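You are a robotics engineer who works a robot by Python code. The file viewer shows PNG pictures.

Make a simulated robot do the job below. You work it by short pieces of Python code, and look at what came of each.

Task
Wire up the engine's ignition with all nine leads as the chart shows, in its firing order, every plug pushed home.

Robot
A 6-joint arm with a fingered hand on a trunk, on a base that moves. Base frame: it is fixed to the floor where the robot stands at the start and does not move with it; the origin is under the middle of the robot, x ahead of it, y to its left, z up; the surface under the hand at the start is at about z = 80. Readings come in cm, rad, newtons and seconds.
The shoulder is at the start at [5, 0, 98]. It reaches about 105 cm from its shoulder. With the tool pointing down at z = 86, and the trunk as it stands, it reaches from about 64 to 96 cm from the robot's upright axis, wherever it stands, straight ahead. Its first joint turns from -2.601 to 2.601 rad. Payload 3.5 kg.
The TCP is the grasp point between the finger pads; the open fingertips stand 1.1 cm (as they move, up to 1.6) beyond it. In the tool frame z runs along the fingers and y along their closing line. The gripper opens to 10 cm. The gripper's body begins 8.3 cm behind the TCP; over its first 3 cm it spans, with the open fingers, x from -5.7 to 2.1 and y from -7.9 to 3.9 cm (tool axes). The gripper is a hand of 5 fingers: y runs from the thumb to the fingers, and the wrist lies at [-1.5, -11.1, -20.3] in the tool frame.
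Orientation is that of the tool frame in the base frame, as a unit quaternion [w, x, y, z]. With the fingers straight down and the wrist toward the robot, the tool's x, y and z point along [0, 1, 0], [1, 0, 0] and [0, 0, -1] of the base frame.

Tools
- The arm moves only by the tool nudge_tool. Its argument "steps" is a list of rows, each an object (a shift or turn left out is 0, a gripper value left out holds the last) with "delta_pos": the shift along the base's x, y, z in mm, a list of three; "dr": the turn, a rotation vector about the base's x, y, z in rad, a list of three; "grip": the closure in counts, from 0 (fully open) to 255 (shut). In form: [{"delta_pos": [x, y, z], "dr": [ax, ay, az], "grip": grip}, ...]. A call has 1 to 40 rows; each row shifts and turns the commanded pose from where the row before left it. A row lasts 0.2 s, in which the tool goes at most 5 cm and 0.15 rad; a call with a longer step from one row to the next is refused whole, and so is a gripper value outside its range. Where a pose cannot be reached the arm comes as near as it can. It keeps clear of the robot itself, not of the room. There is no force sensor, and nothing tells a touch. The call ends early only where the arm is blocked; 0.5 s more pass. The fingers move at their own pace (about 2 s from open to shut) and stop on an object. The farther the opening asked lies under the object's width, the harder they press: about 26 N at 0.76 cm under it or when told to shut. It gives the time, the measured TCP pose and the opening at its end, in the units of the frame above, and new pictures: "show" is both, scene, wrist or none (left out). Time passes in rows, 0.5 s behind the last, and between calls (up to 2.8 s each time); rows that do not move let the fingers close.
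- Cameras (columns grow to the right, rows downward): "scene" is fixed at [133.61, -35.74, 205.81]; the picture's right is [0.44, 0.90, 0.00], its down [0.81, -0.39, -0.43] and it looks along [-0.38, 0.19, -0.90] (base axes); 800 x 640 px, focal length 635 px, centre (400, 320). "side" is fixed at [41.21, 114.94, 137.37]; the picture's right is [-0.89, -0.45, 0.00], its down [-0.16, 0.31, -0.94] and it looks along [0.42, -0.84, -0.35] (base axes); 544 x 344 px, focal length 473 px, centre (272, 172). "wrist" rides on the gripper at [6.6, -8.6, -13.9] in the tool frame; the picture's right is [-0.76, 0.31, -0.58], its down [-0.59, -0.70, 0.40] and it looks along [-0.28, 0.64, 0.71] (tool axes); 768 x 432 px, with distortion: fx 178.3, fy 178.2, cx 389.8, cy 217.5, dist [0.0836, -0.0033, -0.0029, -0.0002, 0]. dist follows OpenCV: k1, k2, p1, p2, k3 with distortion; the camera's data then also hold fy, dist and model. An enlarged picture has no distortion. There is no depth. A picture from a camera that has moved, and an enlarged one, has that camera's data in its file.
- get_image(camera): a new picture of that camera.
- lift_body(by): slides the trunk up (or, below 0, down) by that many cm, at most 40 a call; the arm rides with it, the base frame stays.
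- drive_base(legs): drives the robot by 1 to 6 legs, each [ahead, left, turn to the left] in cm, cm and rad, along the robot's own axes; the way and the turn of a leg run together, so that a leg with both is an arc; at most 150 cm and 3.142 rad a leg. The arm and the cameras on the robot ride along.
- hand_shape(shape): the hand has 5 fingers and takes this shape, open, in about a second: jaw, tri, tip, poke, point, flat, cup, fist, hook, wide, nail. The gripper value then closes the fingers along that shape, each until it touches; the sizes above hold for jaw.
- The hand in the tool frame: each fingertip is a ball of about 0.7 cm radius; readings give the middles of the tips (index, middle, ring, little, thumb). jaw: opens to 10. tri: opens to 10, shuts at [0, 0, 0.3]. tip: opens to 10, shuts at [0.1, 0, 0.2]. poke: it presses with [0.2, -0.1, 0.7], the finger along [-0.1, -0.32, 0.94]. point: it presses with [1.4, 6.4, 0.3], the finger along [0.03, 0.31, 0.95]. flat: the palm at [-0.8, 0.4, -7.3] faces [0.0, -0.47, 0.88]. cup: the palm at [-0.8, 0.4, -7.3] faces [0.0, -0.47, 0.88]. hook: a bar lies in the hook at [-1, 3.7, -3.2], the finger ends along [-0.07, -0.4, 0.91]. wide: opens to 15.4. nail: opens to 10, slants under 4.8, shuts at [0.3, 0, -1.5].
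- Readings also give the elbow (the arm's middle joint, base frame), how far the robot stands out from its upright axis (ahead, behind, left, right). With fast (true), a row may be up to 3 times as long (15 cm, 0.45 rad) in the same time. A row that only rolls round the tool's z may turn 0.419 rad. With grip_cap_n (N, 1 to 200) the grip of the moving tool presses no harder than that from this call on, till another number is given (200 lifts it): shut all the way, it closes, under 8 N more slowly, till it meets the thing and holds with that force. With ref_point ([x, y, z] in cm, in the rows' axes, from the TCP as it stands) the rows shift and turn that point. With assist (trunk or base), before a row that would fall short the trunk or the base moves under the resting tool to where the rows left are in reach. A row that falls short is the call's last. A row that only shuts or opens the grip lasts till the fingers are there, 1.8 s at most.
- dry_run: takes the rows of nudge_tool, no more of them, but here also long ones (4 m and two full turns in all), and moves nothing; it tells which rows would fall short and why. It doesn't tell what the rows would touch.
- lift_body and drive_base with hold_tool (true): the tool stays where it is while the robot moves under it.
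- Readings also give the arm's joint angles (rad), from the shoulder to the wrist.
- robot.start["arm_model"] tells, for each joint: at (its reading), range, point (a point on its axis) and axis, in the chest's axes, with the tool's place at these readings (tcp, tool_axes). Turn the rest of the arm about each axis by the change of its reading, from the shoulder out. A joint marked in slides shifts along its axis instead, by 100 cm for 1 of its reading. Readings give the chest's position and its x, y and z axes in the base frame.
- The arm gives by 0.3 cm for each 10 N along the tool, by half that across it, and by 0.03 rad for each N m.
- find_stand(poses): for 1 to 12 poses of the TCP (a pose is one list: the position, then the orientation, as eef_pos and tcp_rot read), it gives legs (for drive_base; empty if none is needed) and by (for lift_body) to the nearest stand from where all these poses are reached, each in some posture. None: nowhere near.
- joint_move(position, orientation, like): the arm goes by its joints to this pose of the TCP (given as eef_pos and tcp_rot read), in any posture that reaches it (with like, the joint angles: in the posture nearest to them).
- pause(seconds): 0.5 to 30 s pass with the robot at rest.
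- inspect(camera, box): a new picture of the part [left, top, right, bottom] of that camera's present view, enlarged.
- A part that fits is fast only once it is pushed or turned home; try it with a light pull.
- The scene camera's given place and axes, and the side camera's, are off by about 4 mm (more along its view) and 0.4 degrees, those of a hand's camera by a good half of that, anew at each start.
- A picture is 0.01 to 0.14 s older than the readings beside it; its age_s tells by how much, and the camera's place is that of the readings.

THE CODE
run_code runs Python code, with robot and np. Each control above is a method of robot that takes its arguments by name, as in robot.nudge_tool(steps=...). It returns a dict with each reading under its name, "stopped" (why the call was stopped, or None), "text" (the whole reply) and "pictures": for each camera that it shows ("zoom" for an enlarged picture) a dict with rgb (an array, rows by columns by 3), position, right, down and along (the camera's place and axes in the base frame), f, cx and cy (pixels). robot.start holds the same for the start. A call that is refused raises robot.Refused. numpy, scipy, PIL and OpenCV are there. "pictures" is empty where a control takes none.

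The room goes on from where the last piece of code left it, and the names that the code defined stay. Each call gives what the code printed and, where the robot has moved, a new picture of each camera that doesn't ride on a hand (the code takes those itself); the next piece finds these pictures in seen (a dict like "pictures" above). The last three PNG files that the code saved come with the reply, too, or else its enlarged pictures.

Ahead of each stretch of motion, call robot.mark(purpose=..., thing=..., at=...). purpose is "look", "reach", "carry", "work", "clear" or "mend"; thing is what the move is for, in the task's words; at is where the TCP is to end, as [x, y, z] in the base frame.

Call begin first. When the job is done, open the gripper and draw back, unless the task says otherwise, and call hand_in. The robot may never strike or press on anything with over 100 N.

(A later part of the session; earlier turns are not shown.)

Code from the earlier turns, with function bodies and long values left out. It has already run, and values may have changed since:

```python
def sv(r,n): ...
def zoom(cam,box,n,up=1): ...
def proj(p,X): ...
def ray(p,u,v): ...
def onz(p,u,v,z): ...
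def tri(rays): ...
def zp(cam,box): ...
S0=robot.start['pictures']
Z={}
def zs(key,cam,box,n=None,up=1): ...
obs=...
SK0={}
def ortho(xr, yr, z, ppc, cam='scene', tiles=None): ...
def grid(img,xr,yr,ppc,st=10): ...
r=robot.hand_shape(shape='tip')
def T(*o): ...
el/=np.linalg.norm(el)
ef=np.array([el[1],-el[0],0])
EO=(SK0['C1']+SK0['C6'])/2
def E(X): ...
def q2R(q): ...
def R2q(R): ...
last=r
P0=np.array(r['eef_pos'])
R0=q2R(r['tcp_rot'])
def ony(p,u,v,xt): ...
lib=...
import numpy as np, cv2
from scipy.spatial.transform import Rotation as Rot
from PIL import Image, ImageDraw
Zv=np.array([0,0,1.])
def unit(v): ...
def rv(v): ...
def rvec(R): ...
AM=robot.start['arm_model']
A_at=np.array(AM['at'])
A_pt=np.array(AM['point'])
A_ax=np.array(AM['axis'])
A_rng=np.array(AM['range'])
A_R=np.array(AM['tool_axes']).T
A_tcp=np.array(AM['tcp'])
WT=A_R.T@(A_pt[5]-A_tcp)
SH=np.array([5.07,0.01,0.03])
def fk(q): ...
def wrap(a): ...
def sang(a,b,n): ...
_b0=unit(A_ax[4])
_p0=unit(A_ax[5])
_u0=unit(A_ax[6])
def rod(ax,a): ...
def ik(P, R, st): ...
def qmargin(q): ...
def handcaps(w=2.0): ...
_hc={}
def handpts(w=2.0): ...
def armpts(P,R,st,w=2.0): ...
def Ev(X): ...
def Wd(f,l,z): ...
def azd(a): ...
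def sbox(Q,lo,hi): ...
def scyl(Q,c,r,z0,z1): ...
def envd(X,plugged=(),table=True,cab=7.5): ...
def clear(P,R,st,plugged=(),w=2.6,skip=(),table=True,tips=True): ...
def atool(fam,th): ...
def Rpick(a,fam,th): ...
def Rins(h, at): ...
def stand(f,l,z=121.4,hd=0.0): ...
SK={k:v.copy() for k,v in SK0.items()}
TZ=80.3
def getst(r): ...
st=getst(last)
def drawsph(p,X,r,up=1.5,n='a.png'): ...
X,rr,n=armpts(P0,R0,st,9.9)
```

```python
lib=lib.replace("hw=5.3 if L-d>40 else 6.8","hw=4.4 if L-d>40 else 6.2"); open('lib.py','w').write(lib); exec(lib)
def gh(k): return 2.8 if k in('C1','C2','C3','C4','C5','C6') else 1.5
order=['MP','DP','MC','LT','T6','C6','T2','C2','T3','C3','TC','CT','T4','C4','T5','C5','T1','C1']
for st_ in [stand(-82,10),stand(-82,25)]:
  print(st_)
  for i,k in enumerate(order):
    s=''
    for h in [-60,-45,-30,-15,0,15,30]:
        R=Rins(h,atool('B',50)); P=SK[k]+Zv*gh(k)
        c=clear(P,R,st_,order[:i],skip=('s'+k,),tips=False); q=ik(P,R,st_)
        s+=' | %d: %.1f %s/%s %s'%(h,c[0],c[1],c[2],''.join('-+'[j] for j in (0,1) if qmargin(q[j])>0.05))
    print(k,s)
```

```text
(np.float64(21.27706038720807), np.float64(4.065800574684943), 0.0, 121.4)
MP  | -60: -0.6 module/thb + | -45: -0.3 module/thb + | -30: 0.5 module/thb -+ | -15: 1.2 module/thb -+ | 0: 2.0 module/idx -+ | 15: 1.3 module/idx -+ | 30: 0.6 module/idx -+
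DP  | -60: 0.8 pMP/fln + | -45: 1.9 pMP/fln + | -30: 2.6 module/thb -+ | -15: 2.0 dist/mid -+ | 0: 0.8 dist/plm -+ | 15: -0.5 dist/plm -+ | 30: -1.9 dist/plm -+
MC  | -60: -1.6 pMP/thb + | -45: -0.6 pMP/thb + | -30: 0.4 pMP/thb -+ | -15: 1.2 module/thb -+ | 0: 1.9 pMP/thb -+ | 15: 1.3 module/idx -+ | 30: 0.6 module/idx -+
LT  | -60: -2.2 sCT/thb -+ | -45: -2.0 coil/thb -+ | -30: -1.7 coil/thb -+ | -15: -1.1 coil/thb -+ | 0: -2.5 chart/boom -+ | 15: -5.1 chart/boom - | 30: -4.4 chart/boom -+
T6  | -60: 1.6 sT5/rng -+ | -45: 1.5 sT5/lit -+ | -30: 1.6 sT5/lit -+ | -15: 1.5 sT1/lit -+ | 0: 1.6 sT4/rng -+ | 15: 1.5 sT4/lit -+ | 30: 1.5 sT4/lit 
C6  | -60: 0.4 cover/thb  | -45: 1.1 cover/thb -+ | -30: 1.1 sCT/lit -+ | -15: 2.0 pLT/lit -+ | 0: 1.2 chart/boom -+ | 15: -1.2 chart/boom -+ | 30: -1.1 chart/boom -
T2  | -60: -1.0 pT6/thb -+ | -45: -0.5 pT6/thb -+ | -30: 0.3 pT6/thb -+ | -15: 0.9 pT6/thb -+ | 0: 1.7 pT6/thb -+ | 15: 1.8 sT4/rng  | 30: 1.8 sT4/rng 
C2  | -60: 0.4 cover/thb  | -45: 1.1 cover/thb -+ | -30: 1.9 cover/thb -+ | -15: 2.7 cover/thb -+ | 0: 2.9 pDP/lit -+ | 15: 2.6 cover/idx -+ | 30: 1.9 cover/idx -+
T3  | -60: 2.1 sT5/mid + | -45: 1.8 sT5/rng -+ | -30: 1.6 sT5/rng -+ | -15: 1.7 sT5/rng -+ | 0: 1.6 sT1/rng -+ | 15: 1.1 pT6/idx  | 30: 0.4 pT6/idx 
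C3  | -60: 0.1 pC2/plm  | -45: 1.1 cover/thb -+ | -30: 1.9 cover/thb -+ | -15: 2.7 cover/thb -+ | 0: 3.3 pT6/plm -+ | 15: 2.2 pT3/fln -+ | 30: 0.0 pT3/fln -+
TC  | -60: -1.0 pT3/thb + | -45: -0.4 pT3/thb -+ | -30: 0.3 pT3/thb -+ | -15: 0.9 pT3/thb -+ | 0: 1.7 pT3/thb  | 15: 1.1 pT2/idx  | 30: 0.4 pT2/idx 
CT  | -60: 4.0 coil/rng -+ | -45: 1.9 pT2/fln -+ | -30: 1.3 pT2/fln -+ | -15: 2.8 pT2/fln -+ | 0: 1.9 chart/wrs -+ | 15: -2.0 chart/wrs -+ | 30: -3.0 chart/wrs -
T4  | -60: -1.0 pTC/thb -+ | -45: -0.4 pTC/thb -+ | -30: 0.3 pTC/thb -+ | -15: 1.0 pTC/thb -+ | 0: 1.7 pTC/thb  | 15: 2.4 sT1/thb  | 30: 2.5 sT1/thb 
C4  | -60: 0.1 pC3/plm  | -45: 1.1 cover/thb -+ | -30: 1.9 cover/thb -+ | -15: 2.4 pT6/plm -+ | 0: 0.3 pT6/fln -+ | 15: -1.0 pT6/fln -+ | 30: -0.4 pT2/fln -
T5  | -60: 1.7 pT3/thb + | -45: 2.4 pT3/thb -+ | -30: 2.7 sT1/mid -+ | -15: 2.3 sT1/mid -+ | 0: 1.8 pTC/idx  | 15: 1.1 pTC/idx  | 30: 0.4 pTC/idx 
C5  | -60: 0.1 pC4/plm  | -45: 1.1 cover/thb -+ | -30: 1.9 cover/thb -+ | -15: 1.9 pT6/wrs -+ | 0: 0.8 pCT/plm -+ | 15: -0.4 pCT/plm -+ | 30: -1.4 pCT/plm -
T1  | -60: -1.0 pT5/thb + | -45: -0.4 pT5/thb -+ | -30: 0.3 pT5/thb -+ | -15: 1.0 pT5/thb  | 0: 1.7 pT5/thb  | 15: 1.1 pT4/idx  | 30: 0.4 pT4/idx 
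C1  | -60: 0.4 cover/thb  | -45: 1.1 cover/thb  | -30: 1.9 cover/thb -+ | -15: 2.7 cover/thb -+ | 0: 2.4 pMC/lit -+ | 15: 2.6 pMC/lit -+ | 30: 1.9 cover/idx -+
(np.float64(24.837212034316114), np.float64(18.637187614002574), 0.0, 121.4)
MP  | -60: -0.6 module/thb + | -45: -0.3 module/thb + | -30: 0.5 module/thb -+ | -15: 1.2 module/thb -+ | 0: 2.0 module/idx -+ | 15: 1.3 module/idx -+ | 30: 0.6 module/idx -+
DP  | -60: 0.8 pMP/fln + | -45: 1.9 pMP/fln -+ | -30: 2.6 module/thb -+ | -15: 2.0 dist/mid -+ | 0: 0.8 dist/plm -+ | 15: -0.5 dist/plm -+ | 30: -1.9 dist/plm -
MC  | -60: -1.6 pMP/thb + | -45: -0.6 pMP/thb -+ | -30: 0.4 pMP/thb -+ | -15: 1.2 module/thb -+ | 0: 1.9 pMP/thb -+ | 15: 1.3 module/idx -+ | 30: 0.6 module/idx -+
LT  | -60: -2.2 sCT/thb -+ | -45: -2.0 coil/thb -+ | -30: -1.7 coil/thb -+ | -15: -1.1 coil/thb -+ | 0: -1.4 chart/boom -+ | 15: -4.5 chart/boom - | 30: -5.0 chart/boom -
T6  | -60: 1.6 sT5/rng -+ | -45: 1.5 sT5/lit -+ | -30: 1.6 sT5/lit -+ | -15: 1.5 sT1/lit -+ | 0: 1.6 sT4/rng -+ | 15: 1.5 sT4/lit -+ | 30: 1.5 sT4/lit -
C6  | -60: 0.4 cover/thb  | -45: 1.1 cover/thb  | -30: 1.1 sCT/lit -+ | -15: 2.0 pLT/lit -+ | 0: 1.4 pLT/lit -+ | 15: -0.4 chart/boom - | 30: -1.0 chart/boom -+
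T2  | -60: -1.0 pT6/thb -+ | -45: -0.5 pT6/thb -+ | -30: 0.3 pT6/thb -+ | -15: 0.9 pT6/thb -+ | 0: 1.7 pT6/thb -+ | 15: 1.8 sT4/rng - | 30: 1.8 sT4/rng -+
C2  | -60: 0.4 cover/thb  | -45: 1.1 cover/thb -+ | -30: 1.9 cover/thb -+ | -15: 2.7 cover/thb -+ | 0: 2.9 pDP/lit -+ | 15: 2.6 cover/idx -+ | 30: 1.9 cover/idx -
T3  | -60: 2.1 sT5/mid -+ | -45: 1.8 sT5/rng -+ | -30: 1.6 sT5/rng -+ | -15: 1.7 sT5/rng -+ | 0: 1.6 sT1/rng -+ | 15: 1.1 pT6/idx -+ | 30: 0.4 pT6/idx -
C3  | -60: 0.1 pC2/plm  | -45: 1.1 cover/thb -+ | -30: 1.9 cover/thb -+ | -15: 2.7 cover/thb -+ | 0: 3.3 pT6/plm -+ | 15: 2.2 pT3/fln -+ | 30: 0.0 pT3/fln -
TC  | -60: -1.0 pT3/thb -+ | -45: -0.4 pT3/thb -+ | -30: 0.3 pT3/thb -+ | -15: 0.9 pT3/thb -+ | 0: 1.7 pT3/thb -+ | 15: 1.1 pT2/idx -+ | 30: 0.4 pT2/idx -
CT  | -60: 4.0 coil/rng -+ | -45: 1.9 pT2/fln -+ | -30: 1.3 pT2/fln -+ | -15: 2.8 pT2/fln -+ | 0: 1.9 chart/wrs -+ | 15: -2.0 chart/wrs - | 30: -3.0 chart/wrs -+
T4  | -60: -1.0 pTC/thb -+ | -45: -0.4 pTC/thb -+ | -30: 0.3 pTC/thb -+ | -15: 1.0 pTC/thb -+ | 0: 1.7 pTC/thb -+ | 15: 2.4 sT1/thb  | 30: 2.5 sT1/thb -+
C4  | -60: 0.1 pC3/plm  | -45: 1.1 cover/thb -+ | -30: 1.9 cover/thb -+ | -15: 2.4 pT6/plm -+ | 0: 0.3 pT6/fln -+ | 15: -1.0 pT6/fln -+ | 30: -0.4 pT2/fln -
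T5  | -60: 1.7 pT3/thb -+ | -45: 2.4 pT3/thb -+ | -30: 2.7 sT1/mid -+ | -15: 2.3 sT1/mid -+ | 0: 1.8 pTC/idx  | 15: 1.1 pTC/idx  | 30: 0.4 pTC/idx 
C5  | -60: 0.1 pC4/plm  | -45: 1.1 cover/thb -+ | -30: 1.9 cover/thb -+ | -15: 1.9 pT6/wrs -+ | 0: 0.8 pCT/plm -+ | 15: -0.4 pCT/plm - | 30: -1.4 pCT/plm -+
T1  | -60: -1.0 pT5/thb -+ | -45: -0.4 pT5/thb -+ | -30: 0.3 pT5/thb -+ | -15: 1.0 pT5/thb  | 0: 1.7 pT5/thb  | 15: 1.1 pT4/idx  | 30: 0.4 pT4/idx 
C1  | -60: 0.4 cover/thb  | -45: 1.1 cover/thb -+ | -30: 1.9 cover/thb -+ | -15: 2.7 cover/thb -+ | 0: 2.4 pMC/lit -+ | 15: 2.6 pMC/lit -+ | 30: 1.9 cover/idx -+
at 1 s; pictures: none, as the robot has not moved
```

```python
res=[]
for fam,ths in (('B',[20,30,35,40,45,50,55]),('A',[20,30,40])):
  for th in ths:
    for h in range(-60,100,6):
      R=Rins(h,atool(fam,th)); P=SK['LT']+Zv*1.7
      for f,l in [(-78,15),(-76,30),(-74,42),(-68,50)]:
        st_=stand(f,l); q=ik(P,R,st_)
        if max(qmargin(q[0]),qmargin(q[1]))<0.03: continue
        c=clear(P,R,st_,[],skip=('sLT',),tips=False,w=2.0); res.append((c[0],fam,th,h,f,l,c[1:]))
res.sort(reverse=True)
for x in res[:12]: print(x)
print([x for x in res if x[1]=='A'][:3])
def crop(c,half=5,ppc=60,z=None,cam='scene'):
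    z=z or 81.1
    uv=proj(S0[cam],[c[0],c[1],z])[0]
    w,h=(133,106) if cam=='scene' else (90,57)
    u0=int(np.clip(uv[0]-w/2,0,S0[cam]['rgb'].shape[1]-w)); v0=int(np.clip(uv[1]-h/2,0,S0[cam]['rgb'].shape[0]-h))
    p=zp(cam,[u0,v0,u0+w,v0+h]); xr=(c[0]-half,c[0]+half);yr=(c[1]-half,c[1]+half)
    return grid(ortho(xr,yr,z,ppc,tiles=[p]),xr,yr,ppc,1)
def sheet(ims,n,cols=2):
    w=max(i.width for i in ims);h=max(i.height for i in ims);rows=(len(ims)+cols-1)//cols
    S=Image.new('RGB',(w*cols,h*rows))
    for k,i in enumerate(ims): S.paste(i,((k%cols)*w,(k//cols)*h))
    S.save(n)
sheet([crop((89.5,20.5)),crop((81.5,6)),crop((70.5,29.5)),crop((82.5,-62.5))],'a.png')
```

```text
(-0.11, 'B', 20, 0, -68, 50, ('coil', 'thb'))
(-0.18, 'B', 30, 0, -68, 50, ('coil', 'thb'))
(-0.22, 'B', 35, 0, -68, 50, ('coil', 'thb'))
(-0.22, 'B', 20, 0, -74, 42, ('chart', 'boom'))
(-0.26, 'B', 40, 0, -68, 50, ('coil', 'thb'))
(-0.31, 'B', 45, 0, -68, 50, ('coil', 'thb'))
(-0.36, 'B', 50, 0, -68, 50, ('coil', 'thb'))
(-0.36, 'B', 50, 0, -74, 42, ('coil', 'thb'))
(-0.36, 'B', 45, 0, -74, 42, ('chart', 'boom'))
(-0.38, 'B', 20, -6, -68, 50, ('coil', 'thb'))
(-0.38, 'B', 20, -6, -74, 42, ('coil', 'thb'))
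(-0.38, 'B', 20, -6, -76, 30, ('coil', 'thb'))
[(-1.27, 'A', 30, 18, -78, 15, ('chart', 'boom')), (-1.29, 'A', 40, 12, -78, 15, ('chart', 'boom')), (-1.3, 'A', 40, 18, -78, 15, ('chart', 'boom'))]
at 1 s; pictures: a.png
```

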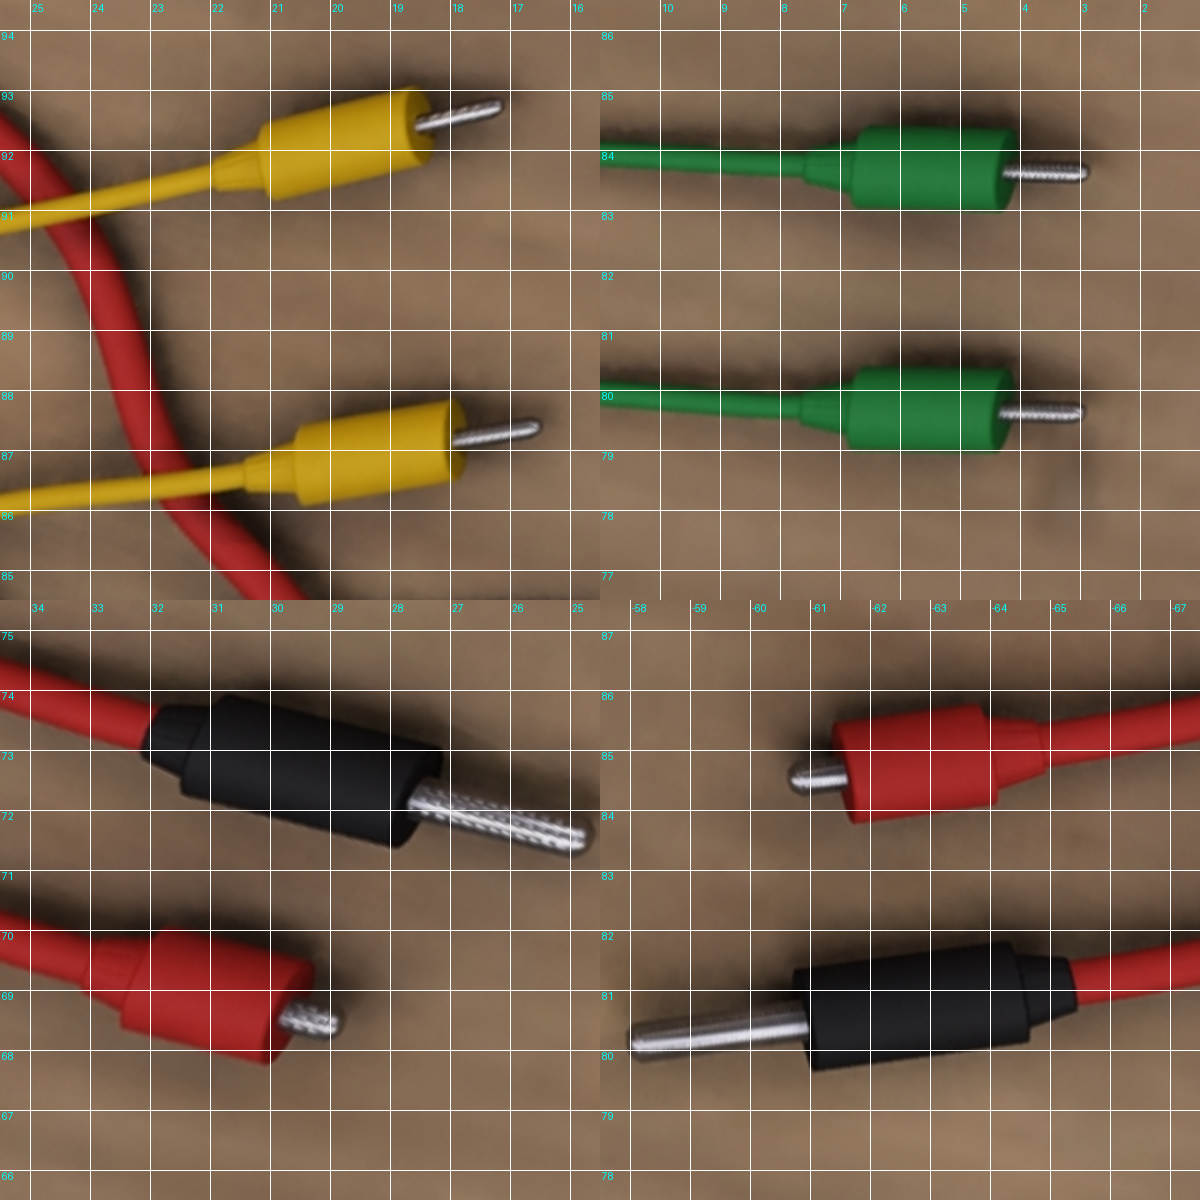

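```python
def wa(a): a=np.radians(a); return np.array([np.cos(a),np.sin(a),0])
picks={'Y1':((92.1,19.8),-78),'Y2':((87,19.2),-81),'G1':((83.7,5.5),-90),'G2':((79.7,5.5),-90),'R1r':((68.9,31),-103),'R2r':((71.5,18.7),-150),'R3r':((97.3,17),-130),'R4r':((100.6,34.1),158),'R5r':((76.3,-11.8),25),'R5k':((74.2,-7),25),'B1':((59.5,-6.5),140),'B2':((67.5,-3),95),
 'lay0':(Wd(-28,22,0)[:2],-14),'lay45':(Wd(-30,25,0)[:2],31),'lay90':(Wd(-35,28,0)[:2],76)}
st_=stand(-82,18,120)
for k,(c,a) in picks.items():
  for fam,th in (('B',50),('A',35)):
    P=np.array([c[0],c[1],81.1]);R=Rpick(wa(a),fam,th); q=ik(P,R,st_)
    print(k,fam,q[0][[0,1,3]],q[0][4:],q[1][4:],np.round([qmargin(q[0]),qmargin(q[1])],2),clear(P,R,st_,table=False))
for k in ['MP','DP','T6','C6','C1']:
    P=SK[k]+Zv*1.5;R=Rins(-10,atool('B',50)); q=ik(P,R,st_);print(k,q[0][[0,1,3]],q[0][4:],q[1][4:])
```

```text
Y1 B [-0.379  1.139  0.112] [-1.215 -0.85   0.592] [ 1.926  0.85  -2.55 ] [0.48 0.45] (13.57, 'boxes', 'thb')
Y1 A [-0.307  1.273  0.311] [-0.454 -2.008 -2.868] [2.688 2.008 0.273] [-0. -0.] (13.67, 'boxes', 'idx')
Y2 B [-0.415  1.109  0.075] [-1.223 -0.914  0.664] [ 1.918  0.914 -2.478] [0.38 0.38] (14.23, 'boxes', 'idx')
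Y2 A [-0.311  1.256  0.268] [-0.41  -2.014 -2.806] [2.731 2.014 0.335] [-0.01 -0.01] (14.09, 'boxes', 'thb')
G1 B [-0.184  1.069  0.034] [-1.272 -0.839  0.686] [ 1.87   0.839 -2.455] [0.17 0.17] (6.13, 'boxes', 'mid')
G1 A [-0.098  1.237  0.228] [-0.447 -1.975 -2.851] [2.695 1.975 0.29 ] [0.03 0.03] (6.51, 'boxes', 'thb')
G2 B [-0.201  1.03   0.   ] [-1.301 -0.843  0.743] [ 1.841  0.843 -2.399] [0. 0.] (10.01, 'boxes', 'mid')
G2 A [-0.104  1.218  0.19 ] [-0.439 -1.96  -2.837] [2.703 1.96  0.305] [0.05 0.05] (10.28, 'boxes', 'thb')
R1r B [-0.826  1.102  0.067] [-0.972 -1.546  1.006] [ 2.17   1.546 -2.135] [0.34 0.34] (33.12, 'boxes', 'mid')
R1r A [-0.493  1.212  0.179] [ 0.059 -2.067 -2.208] [-3.082  2.067  0.934] [-0.06 -0.22] (31.59, 'boxes', 'cam')
R2r B [-0.441  1.152  0.129] [-0.75  -1.879  1.226] [ 2.391  1.879 -1.916] [0.13 0.13] (19.46, 'boxes', 'plm')
R2r A [-0.061  1.203  0.164] [ 0.373 -1.979 -1.816] [-2.769  1.979  1.326] [0.03 0.03] (10.99, 'module', 'wrs')
R3r B [-0.324  1.247  0.298] [-0.984 -1.604  0.87 ] [ 2.157  1.604 -2.272] [0.17 0.17] (10.52, 'boxes', 'idx')
R3r A [-0.091  1.308  0.413] [ 0.126 -2.157 -2.12 ] [-3.016  2.157  1.021] [-0.41 -0.41] (10.39, 'boxes', 'thb')
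R4r B [-0.292  1.314  0.492] [-0.12  -2.339  1.902] [ 3.021  2.339 -1.239] [-0.8 -0.8] (24.55, 'module', 'plm')
R4r A [-0.089  1.29   0.357] [ 0.841 -1.518 -1.037] [-2.3    1.518  2.104] [-0.13 -0.13] (12.06, 'module', 'boom')
R5r B [0.79  1.156 0.134] [ 0.903 -1.693  3.03 ] [-2.239  1.693 -0.112] [-0.03  0.31] (-0.96, 'chart', 'wrs')
R5r A [ 0.54   1.011 -0.044] [ 0.274 -0.159  0.553] [-2.868  0.159 -2.588] [-0.22 -0.22] (2.08, 'dist', 'idx')
R5k B [0.753 1.122 0.09 ] [ 0.918 -1.646  3.023] [-2.224  1.646 -0.118] [-0.02  0.36] (0.46, 'chart', 'wrs')
R5k A [ 0.447  0.956 -0.078] [-0.269 -0.102  1.152] [ 2.872  0.102 -1.988] [-0.39 -0.39] (7.08, 'dist', 'mid')
B1 B [0.369 1.135 0.106] [-0.439 -2.076  1.572] [ 2.702  2.076 -1.569] [-0.07 -0.07] (4.07, 'dist', 'wrs')
B1 A [0.802 1.128 0.061] [ 0.596 -1.76  -1.547] [-2.546  1.76   1.594] [0.25 0.25] (-0.51, 'chart', 'wrs')
B2 B [0.503 1.173 0.159] [ 0.214 -2.184  2.268] [-2.928  2.184 -0.874] [-0.18 -0.18] (-3.38, 'sT5', 'wrs')
B2 A [ 0.774  1.056 -0.009] [ 0.944 -1.202 -1.082] [-2.198  1.202  2.059] [-0.05 -0.05] (6.38, 'chart', 'wrs')
lay0 B [ 0.475  0.961 -0.048] [ 1.356 -0.838 -3.042] [-1.785  0.838  0.099] [-0.24 -0.24] (15.2, 'boxes', 'thb')
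lay0 A [-0.128  1.033 -0.028] [-1.011 -1.031  2.707] [ 2.13   1.031 -0.435] [-0.14 -0.14] (15.24, 'boxes', 'thb')
lay45 B [0.511 1.079 0.044] [ 0.981 -1.522  3.06 ] [-2.161  1.522 -0.081] [-0.06  0.22] (6.51, 'dist', 'wrs')
lay45 A [ 0.087  0.921 -0.097] [-1.21  -0.235  2.257] [ 1.931  0.235 -0.885] [-0.49 -0.49] (15.93, 'boxes', 'idx')
lay90 B [0.349 1.137 0.109] [ 0.633 -1.966  2.713] [-2.509  1.966 -0.429] [0.04 0.04] (4.74, 'dist', 'wrs')
lay90 A [ 0.369  0.931 -0.092] [ 1.206 -0.603 -0.846] [-1.935  0.603  2.295] [-0.46 -0.46] (18.96, 'boxes', 'mid')
MP [-0.102  1.258  0.134] [-0.966 -1.233  2.661] [ 2.175  1.233 -0.48 ]
DP [0.156 1.239 0.097] [-0.991 -1.02   2.528] [ 2.151  1.02  -0.614]
T6 [0.353 1.364 0.054] [-0.9   -0.938  2.272] [ 2.241  0.938 -0.869]
C6 [0.642 1.382 0.24 ] [-0.773 -0.738  1.999] [ 2.368  0.738 -1.143]
C1 [-0.003  1.369  0.204] [-0.939 -1.22   2.506] [ 2.202  1.22  -0.635]
at 1 s; pictures: none, as the robot has not moved
```

```python
lib2=r'''
class S: pass
ST=S(); ST.plugged=[]; ST.grip=0; ST.log=[]
def upd(r,reset=False):
    ST.r=r; ST.P=np.array(r['eef_pos']); ST.R=q2R(r['tcp_rot']); ST.q=np.array(r['joint angles']); ST.st=getst(r); ST.w=r['width']; ST.tips=np.array(r['fingertips'])
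    if reset: ST.Pc=ST.P.copy(); ST.Rc=ST.R.copy()
    ST.log.append((r['time_s'],ST.Pc.copy(),ST.Rc.copy(),ST.P.copy(),ST.R.copy()))
def status():
    r=ST.r
    print('t',r['time_s'],'P',ST.P,'E',Ev(ST.P)[0],'err',ST.P-ST.Pc,'rerr',rvec(ST.R@ST.Rc.T),'w',ST.w,'stopped',r['stopped'])
    print('   q',ST.q,'stand',Ev([ST.st[0],ST.st[1],ST.st[3]])[0],round(ST.st[2],3),'idx',ST.tips[0],'thb',ST.tips[4])
def plan(wps,sm=2.5,start=None,wmax=0.13):
    # wps: (P,R or None,speed cm/row)
    P,R=start or (ST.Pc,ST.Rc); K=20; Ps=[P];Qs=[Rot.from_matrix(R).as_quat()]
    for w in wps:
        P2=np.array(w[0],float); R2=R if w[1] is None else w[1]; v=w[2]
        d=rvec(R2@R.T); n=max(np.linalg.norm(P2-P)/v,np.linalg.norm(d)/wmax,0.05); m=max(1,int(np.ceil(n*K)))
        for t in np.arange(1,m+1)/m:
            Ps.append(P+(P2-P)*t); q=Rot.from_matrix(rv(d*t)@R).as_quat()
            Qs.append(q if q@Qs[-1]>0 else -q)
        P,R=P2,R2
    A=np.hstack([Ps,Qs]); W=max(1,int(sm*K))
    if W>1:
        A=np.vstack([np.repeat(A[:1],W-1,0),A,np.repeat(A[-1:],W-1,0)]); c=np.cumsum(np.vstack([np.zeros(7),A]),0); A=(c[W:]-c[:-W])/W
    n=max(1,int(np.ceil((len(A)-1)/K))); idx=np.linspace(0,len(A)-1,n+1)[1:]
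    A=np.stack([np.interp(idx,np.arange(len(A)),A[:,j]) for j in range(7)],1)
    return [(a[:3],Rot.from_quat(a[3:]).as_matrix()) for a in A]
def check(poses,st=None,w=2.6,skip=(),table=False,q0=None,verbose=True,tips=True):
    st=st or ST.st; q=ST.q if q0 is None else q0; worst=(99,);mq=(99,);jump=0
    for i,(P,R) in enumerate(poses):
        s=ik(P,R,st); s=min(s,key=lambda x:np.abs(x-q)[4:].sum()); jump=max(jump,np.abs(s-q).max()); q=s
        m=qmargin(q)
        if m<mq[0]: mq=(round(m,3),i,np.round(q,2))
        c=clear(P,R,st,ST.plugged,w=w,skip=skip,table=table,tips=tips)
        if c[0]<worst[0]: worst=c+(i,)
    if verbose: print('rows',len(poses),'clear',worst,'qmargin',mq,'jump',round(jump,2),'qend',np.round(q,2))
    return worst[0],mq[0],jump,q
def rows(poses,grip=None):
    out=[];P,R=ST.Pc,ST.Rc
    for i,(P2,R2) in enumerate(poses):
        o={'delta_pos':[float(x) for x in (P2-P)*10],'dr':[float(x) for x in rvec(R2@R.T)]}
        g=grip.get(i) if isinstance(grip,dict) else (grip if i==0 else None)
        if g is not None: o['grip']=int(g)
        out.append(o);P,R=P2,R2
    return out
def go(poses,grip=None,**kw):
    rs=rows(poses,grip)
    for i in range(0,len(rs),40):
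        r=robot.nudge_tool(steps=rs[i:i+40],**kw); ST.Pc,ST.Rc=poses[min(i+40,len(rs))-1]; upd(r)
        if r['stopped'] or np.linalg.norm(ST.P-ST.Pc)>1.5:
            print('!!',r['text']); status(); raise RuntimeError('move fell short')
    status(); return r
def setgrip(g,**kw):
    r=robot.nudge_tool(steps=[{'grip':int(g)}],**kw); upd(r); status(); return r
def mark(p,t,at): robot.mark(purpose=p,thing=t,at=[round(float(x),1) for x in at])
def drive(f,l,hold=False):
    X=Wd(f,l,0); d=rod(Zv,-ST.st[2])@(X-np.array([ST.st[0],ST.st[1],0]))
    kw={'hold_tool':True} if hold else {}
    r=robot.drive_base(legs=[[float(d[0]),float(d[1]),0.0]],**kw); upd(r,reset=True); status(); return r
def g4w(w): return int(round(255*(1-w/10)))
'''
open('lib2.py','w').write(lib2); exec(lib2)
upd(last,True)
mark('reach','yellow lead plug',[92.1,19.8,81])
r=robot.lift_body(by=22); upd(r,True); status()
r=drive(-87,20); print(r['text'])
```

```text
t 4.2 P [ 66.25 -33.38 141.64] E [-29.425 -15.702 141.64 ] err [0. 0. 0.] rerr [0. 0. 0.] w 9.94 stopped None
   q [ 0.606  2.175  0.     0.264  0.351 -1.616 -0.489] stand [-101.799    1.008  119.59 ] 0.0 idx [0.15 5.5  0.05] thb [-0.03 -5.85  0.19]
t 6.2 P [ 85.08 -18.81 141.74] E [-14.591   2.921 141.74 ] err [0. 0. 0.] rerr [0. 0. 0.] w 9.94 stopped None
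   q [ 0.606  2.175  0.     0.264  0.351 -1.616 -0.489] stand [-86.95   19.738 119.78 ] -0.003 idx [0.15 5.5  0.05] thb [-0.03 -5.85  0.19]
time_s: 6.2
eef_pos: [85.08, -18.81, 141.74]
tcp_rot: [0.0, 0.708, 0.706, 0.001]
width: 9.94
shape: tip
fingertips: [[0.15, 5.5, 0.05], [-0.84, -1.22, -3.21], [-2.39, -1.66, -4.11], [-3.43, -1.69, -4.78], [-0.03, -5.85, 0.19]]
joint angles: [0.606, 2.175, 0.0, 0.264, 0.351, -1.616, -0.489]
elbow: [67.01, -15.5, 156.35]
trunk travel left (down, up): [-69.2, 1.8]
robot x, y, heading: [18.63, 14.56, -0.001]
stands out: [72.8, 33.5, 31.0, 39.8]
chest position: [18.78, 14.7, 119.78]
chest axes: [[1.0, -0.0032, 0.0005], [0.0032, 1.0, 0.0], [-0.0005, 0.0, 1.0]]
at 6 s; pictures: scene, side
```

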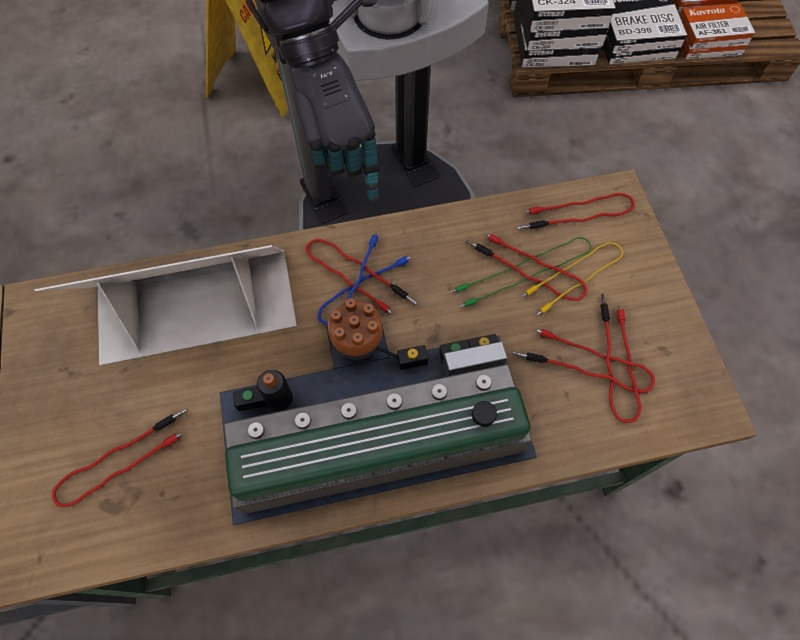

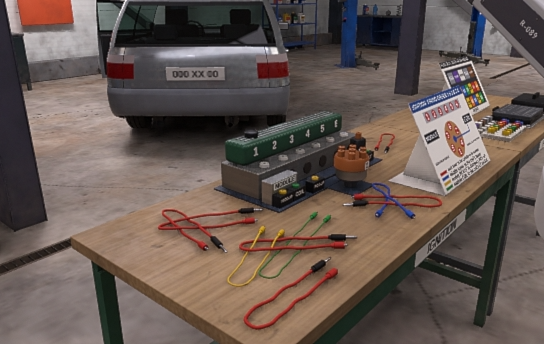

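```python
lib3=r'''
CYL=('C1','C2','C3','C4','C5','C6'); LOW=('MP','MC','DP','LT')
def wproj(w,X):
    d=np.atleast_2d(X)-w['position']; z=d@w['along']; x=d@w['right']/z; y=d@w['down']/z; k1,k2,p1,p2,k3=w['dist']; r2=x*x+y*y
    g=1+k1*r2+k2*r2*r2
    return np.stack([w['cx']+w['f']*(x*g+2*p1*x*y+p2*(r2+2*x*x)),w['cy']+w['fy']*(y*g+p1*(r2+2*y*y)+2*p2*x*y)],-1),z,r2
def wraw():
    ST.wp=robot.get_image(camera='wrist')['pictures']['wrist']; return ST.wp
def look(cam,X,k=6):
    if cam=='wrist':
        uv,z,r2=wproj(ST.wp,X); W,H=768,432
        if z[0]<1 or r2[0]>6: return None
        uv=uv[0]
    else: uv=proj(S0[cam],X)[0]; H,W=S0[cam]['rgb'].shape[:2]
    if not(0<=uv[0]<W and 0<=uv[1]<H): return None
    w,h=int(np.ceil(W/k)),int(np.ceil(H/k)); u0=int(np.clip(uv[0]-w/2,0,W-w)); v0=int(np.clip(uv[1]-h/2,0,H-h))
    p=zp(cam,[u0,v0,u0+w,v0+h]); p['cam']=cam
    if cam=='wrist': p['w']={a:ST.wp[a] for a in ('position','right','down','along')}
    return p
def findsock(p,k,X0,rad=1.0,ppc=60):
    r=0.2 if k in LOW else (0.33 if k in CYL else 0.3); half=rad+.6
    xr=(X0[0]-half,X0[0]+half);yr=(X0[1]-half,X0[1]+half)
    o=ortho(xr,yr,X0[2],ppc,tiles=[p]); g=o.astype(np.float32); g=g.max(2) if k not in('MC','LT') else g.min(2)+.3*g.max(2)
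    n=int(.55*ppc); yy,xx=np.mgrid[-n:n+1,-n:n+1]; rr=np.hypot(xx,yy)/ppc
    ring=np.clip(1-np.abs(rr-(r+(.1 if k not in('MC','LT') else .03)))/(.1 if k not in('MC','LT') else .06),0,1); disc=np.clip((r-rr)/.06,0,1)
    sub=[];
    for a in range(6):
        m=ring*np.clip(np.cos(np.arctan2(yy,xx)-a*np.pi/3),0,1)**2; sub.append(cv2.filter2D(g,-1,(m/m.sum()).astype(np.float32)))
    dd=cv2.filter2D(g,-1,(disc/disc.sum()).astype(np.float32)); sc=np.mean(sub,0)-dd; smin=np.min(sub,0)-dd
    t=smin.copy(); m=int(.6*ppc); t[:m]=-99;t[-m:]=-99;t[:,:m]=-99;t[:,-m:]=-99
    v,u=np.unravel_index(t.argmax(),t.shape); win=sc[v-8:v+9,u-8:u+9]; wgt=np.clip(win-win.max()*.85,0,None)
    if wgt.sum()<=0: return None
    yy,xx=np.mgrid[-8:9,-8:9]; v=v+(wgt*yy).sum()/wgt.sum(); u=u+(wgt*xx).sum()/wgt.sum()
    X=np.array([xr[1]-(v+.5)/ppc,yr[1]-(u+.5)/ppc,X0[2]])
    im=Image.fromarray(o); d=ImageDraw.Draw(im); d.line([(u-6,v),(u+6,v)],fill=(0,255,255)); d.line([(u,v-6),(u,v+6)],fill=(0,255,255)); d.text((2,2),'%s %d'%(k,t.max()),fill=(255,255,0))
    return X,float(t.max()),im
OBS=[]
def sockobs(cam,keys,rad=1.0,fn='a.png',guess=None):
    ims=[];new=[]
    for k in keys:
        X0=SK[k] if guess is None else guess(cam,SK[k])
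        p=look(cam,X0)
        if p is None: continue
        f=findsock(p,k,X0,rad)
        if f is None: continue
        X,s,im=f; ims.append(im); ref=p['w'] if cam=='wrist' else S0[cam]
        C=np.stack([ref['right'],ref['down'],ref['along']],1); d=C.T@unit(X-p['position'])
        new.append(dict(cam=cam,k=k,d=d,C=C,o=np.array(p['position']),s=s,view=len(ST.log),X=X))
    if ims and fn: sheet(ims,fn,6)
    return new
'''
open('lib3.py','w').write(lib3); exec(lib3)
n_sc=sockobs('scene',list(SK),fn='a.png'); n_sd=sockobs('side',list(SK),rad=1.2,fn='b.png')
wraw(); n_w=sockobs('wrist',list(SK),fn='c.png')
print(ST.R.T@(ST.wp['position']-ST.P), (ST.R.T@np.stack([ST.wp[a] for a in('right','down','along')],1)).T)
p=look('wrist',SK['C1']); print({k:v for k,v in p.items() if k!='rgb'})
```

```text
[  6.435  -8.609 -13.563] [[-0.757  0.305 -0.578]
 [-0.588 -0.703  0.399]
 [-0.285  0.642  0.712]]
{'position': array([ 76.47, -12.37, 155.3 ]), 'right': array([ 0.302, -0.759,  0.577]), 'down': array([-0.705, -0.586, -0.401]), 'along': array([ 0.642, -0.285, -0.711]), 'f': 1085.8, 'cx': 1006.5, 'cy': 189.7, 'age_s': 0.019, 'cam': 'wrist', 'w': {'position': array([ 76.47, -12.37, 155.3 ]), 'right': array([ 0.302, -0.759,  0.577]), 'down': array([-0.705, -0.586, -0.401]), 'along': array([ 0.642, -0.285, -0.711])}}
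at 6 s; pictures: a.png, b.png, c.png
```

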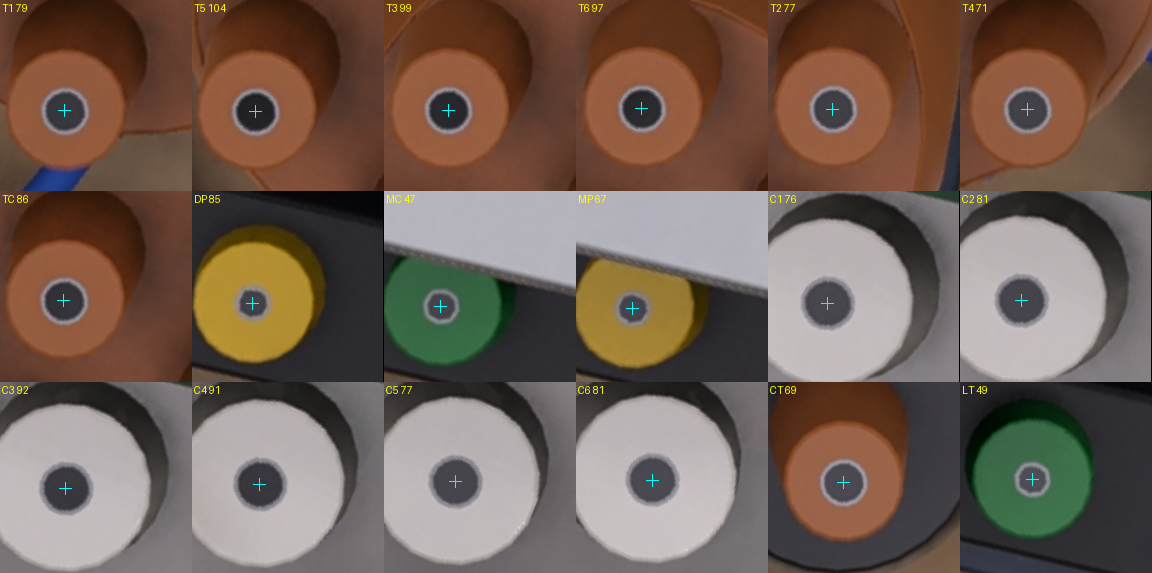

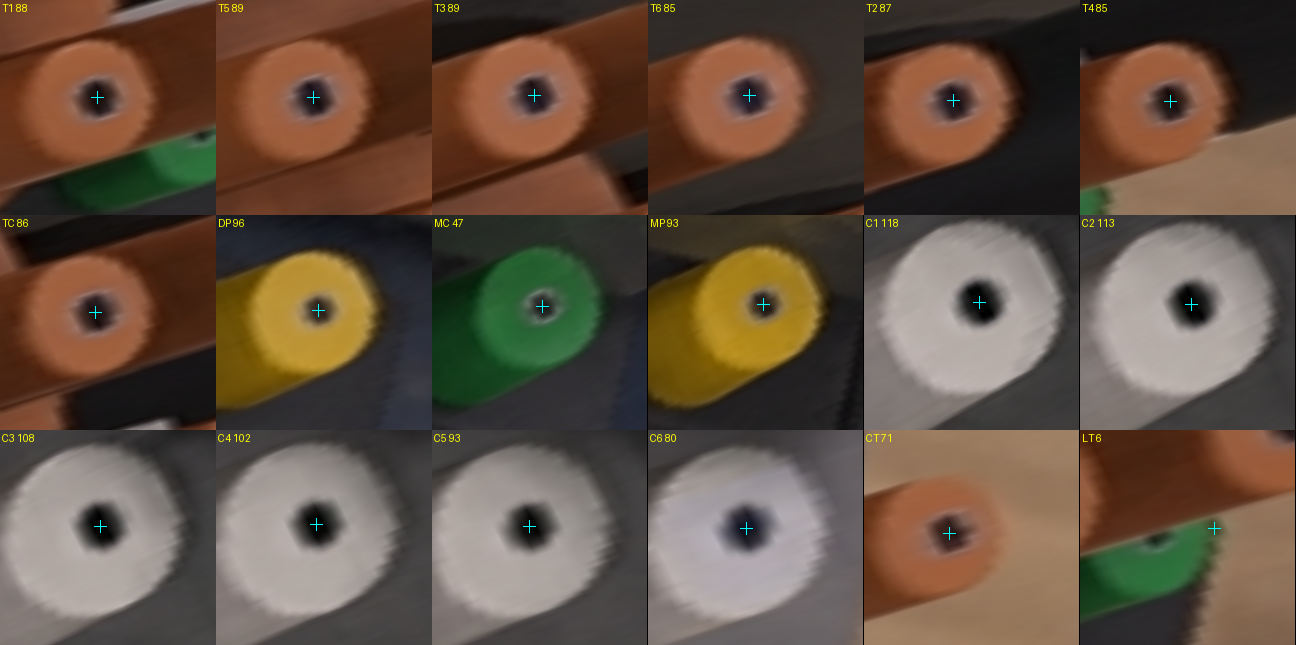

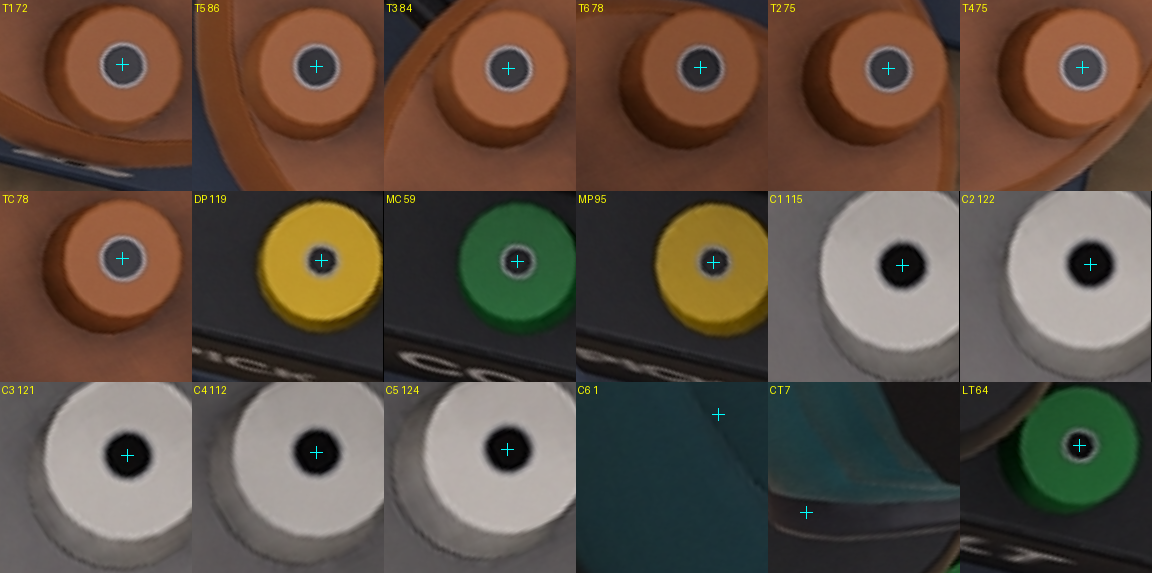

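```python
OBS=[o for o in n_sc+n_sd+n_w if o['s']>35]
# start view (manual picks)
for k,o in obs.items():
    c,u,v,s=o[2]; p=Z['w1']; C=np.stack([p['right'],p['down'],p['along']],1)
    OBS.append(dict(cam='wrist',k=k,d=C.T@ray(p,(u+.5)/s,(v+.5)/s)[1],C=C,o=np.array(p['position']),s=30,view=0))
CAMT=[]
def logcam():
    w=wraw(); C=np.stack([w[a] for a in('right','down','along')],1)
    CAMT.append((ST.R.T@(w['position']-ST.P),ST.R.T@C,ST.Rc.T@(w['position']-ST.Pc),ST.Rc.T@C)); return w
logcam()
Rg=Rpick(wa(-78),'B',48); Pg=np.array([92.1,19.9,81.1])
path=plan([(Pg+[0,0,22],Rg,3.5),(Pg+[0,0,5],Rg,3)])
check(path,w=6)
print(robot.dry_run(steps=rows(path))['text'])
for i,(P,R) in enumerate(path): print(i,P,R@np.array([-0.28,0.64,0.71]))
```

```text
rows 24 clear (13.93, 'boxes', 'thb', 23) qmargin (np.float64(0.236), 0, array([ 0.6 ,  2.17,  0.  ,  0.26,  0.34, -1.61, -0.49])) jump 0.1 qend [-0.3   1.25  0.    0.12 -1.09 -0.81  0.41]
every row is in reach
fingertips at the last pose, as now bent (base frame): [[97.5, 21.0, 86.0], [90.6, 21.3, 88.8], [90.2, 20.9, 90.6], [90.3, 20.7, 91.8], [86.5, 18.4, 85.8]]
0 [ 85.173 -18.298 141.228] [ 0.642 -0.287 -0.706]
1 [ 85.443 -16.809 139.743] [ 0.646 -0.305 -0.694]
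2 [ 85.866 -14.477 137.414] [ 0.654 -0.331 -0.675]
3 [ 86.309 -12.032 134.974] [ 0.662 -0.358 -0.653]
4 [ 86.753  -9.587 132.533] [ 0.67  -0.384 -0.63 ]
5 [ 87.196  -7.142 130.093] [ 0.678 -0.408 -0.605]
6 [ 87.639  -4.697 127.653] [ 0.686 -0.43  -0.579]
7 [ 88.083  -2.252 125.212] [ 0.695 -0.452 -0.552]
8 [ 88.526   0.193 122.772] [ 0.704 -0.471 -0.524]
9 [ 88.97    2.638 120.331] [ 0.713 -0.489 -0.495]
10 [ 89.413   5.083 117.891] [ 0.721 -0.506 -0.465]
11 [ 89.856   7.528 115.45 ] [ 0.73  -0.52  -0.434]
12 [ 90.3     9.972 113.01 ] [ 0.739 -0.533 -0.402]
13 [ 90.743  12.417 110.569] [ 0.748 -0.544 -0.37 ]
14 [ 91.186  14.862 108.129] [ 0.757 -0.553 -0.337]
15 [ 91.627  17.289 105.684] [ 0.765 -0.561 -0.303]
16 [ 91.947  19.059 103.096] [ 0.772 -0.565 -0.279]
17 [ 92.091  19.852 100.293] [ 0.775 -0.566 -0.268]
18 [92.1   19.9   97.328] [ 0.775 -0.566 -0.267]
19 [92.1   19.9   94.351] [ 0.775 -0.566 -0.267]
20 [92.1   19.9   91.375] [ 0.775 -0.566 -0.267]
21 [92.1   19.9   88.536] [ 0.775 -0.566 -0.267]
22 [92.1   19.9   86.724] [ 0.775 -0.566 -0.267]
23 [92.1 19.9 86.1] [ 0.775 -0.566 -0.267]
at 6 s; pictures: scene, side
```

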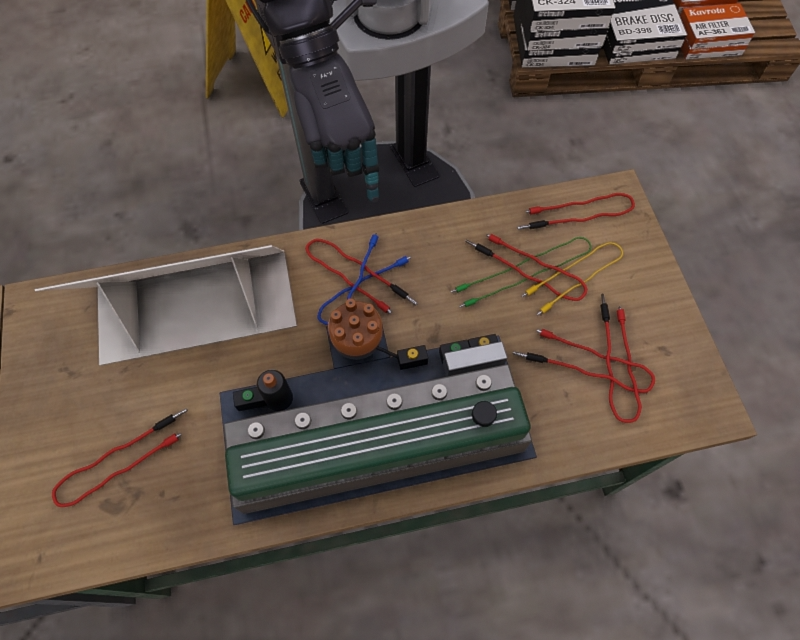

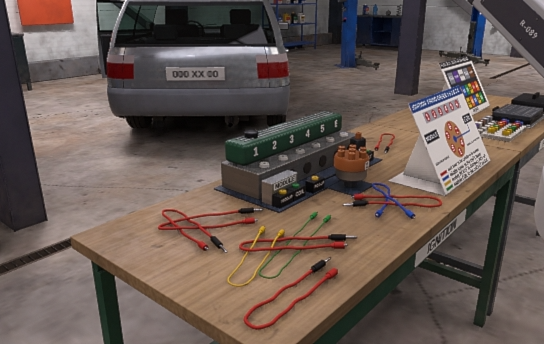

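```python
mark('reach','yellow lead plug',Pg)
mid=path[12]
go(plan([(mid[0],mid[1],3.5)]),grip=g4w(3.4))
w=logcam(); Image.fromarray(w['rgb']).save('b.png')
n_w=sockobs('wrist',list(SK),fn='a.png')
for c in CAMT: print(c[0],c[2])
print(ST.tips)
zs('h2','side',[250,0,400,95],'c.png',2);
```

```text
t 10.2 P [ 90.18   9.81 112.85] E [-16.429  31.934 112.85 ] err [-0.12  -0.162 -0.16 ] rerr [ 0.    -0.    -0.003] w 3.55 stopped None
   q [-0.077  1.758  0.     0.068 -0.508 -1.025 -0.19 ] stand [-87.     19.777 119.78 ] -0.003 idx [-0.02  2.43  0.39] thb [ 0.01 -2.48  0.28]
[  6.435  -8.609 -13.563] [  6.435  -8.609 -13.563]
[  6.649  -8.555 -13.698] [  6.645  -8.657 -13.506]
[[-0.02  2.43  0.39]
 [-0.84 -1.22 -3.21]
 [-2.34 -1.68 -4.14]
 [-3.34 -1.58 -4.87]
 [ 0.01 -2.48  0.28]]
at 10 s; pictures: scene, side, b.png, a.png, c.png
```

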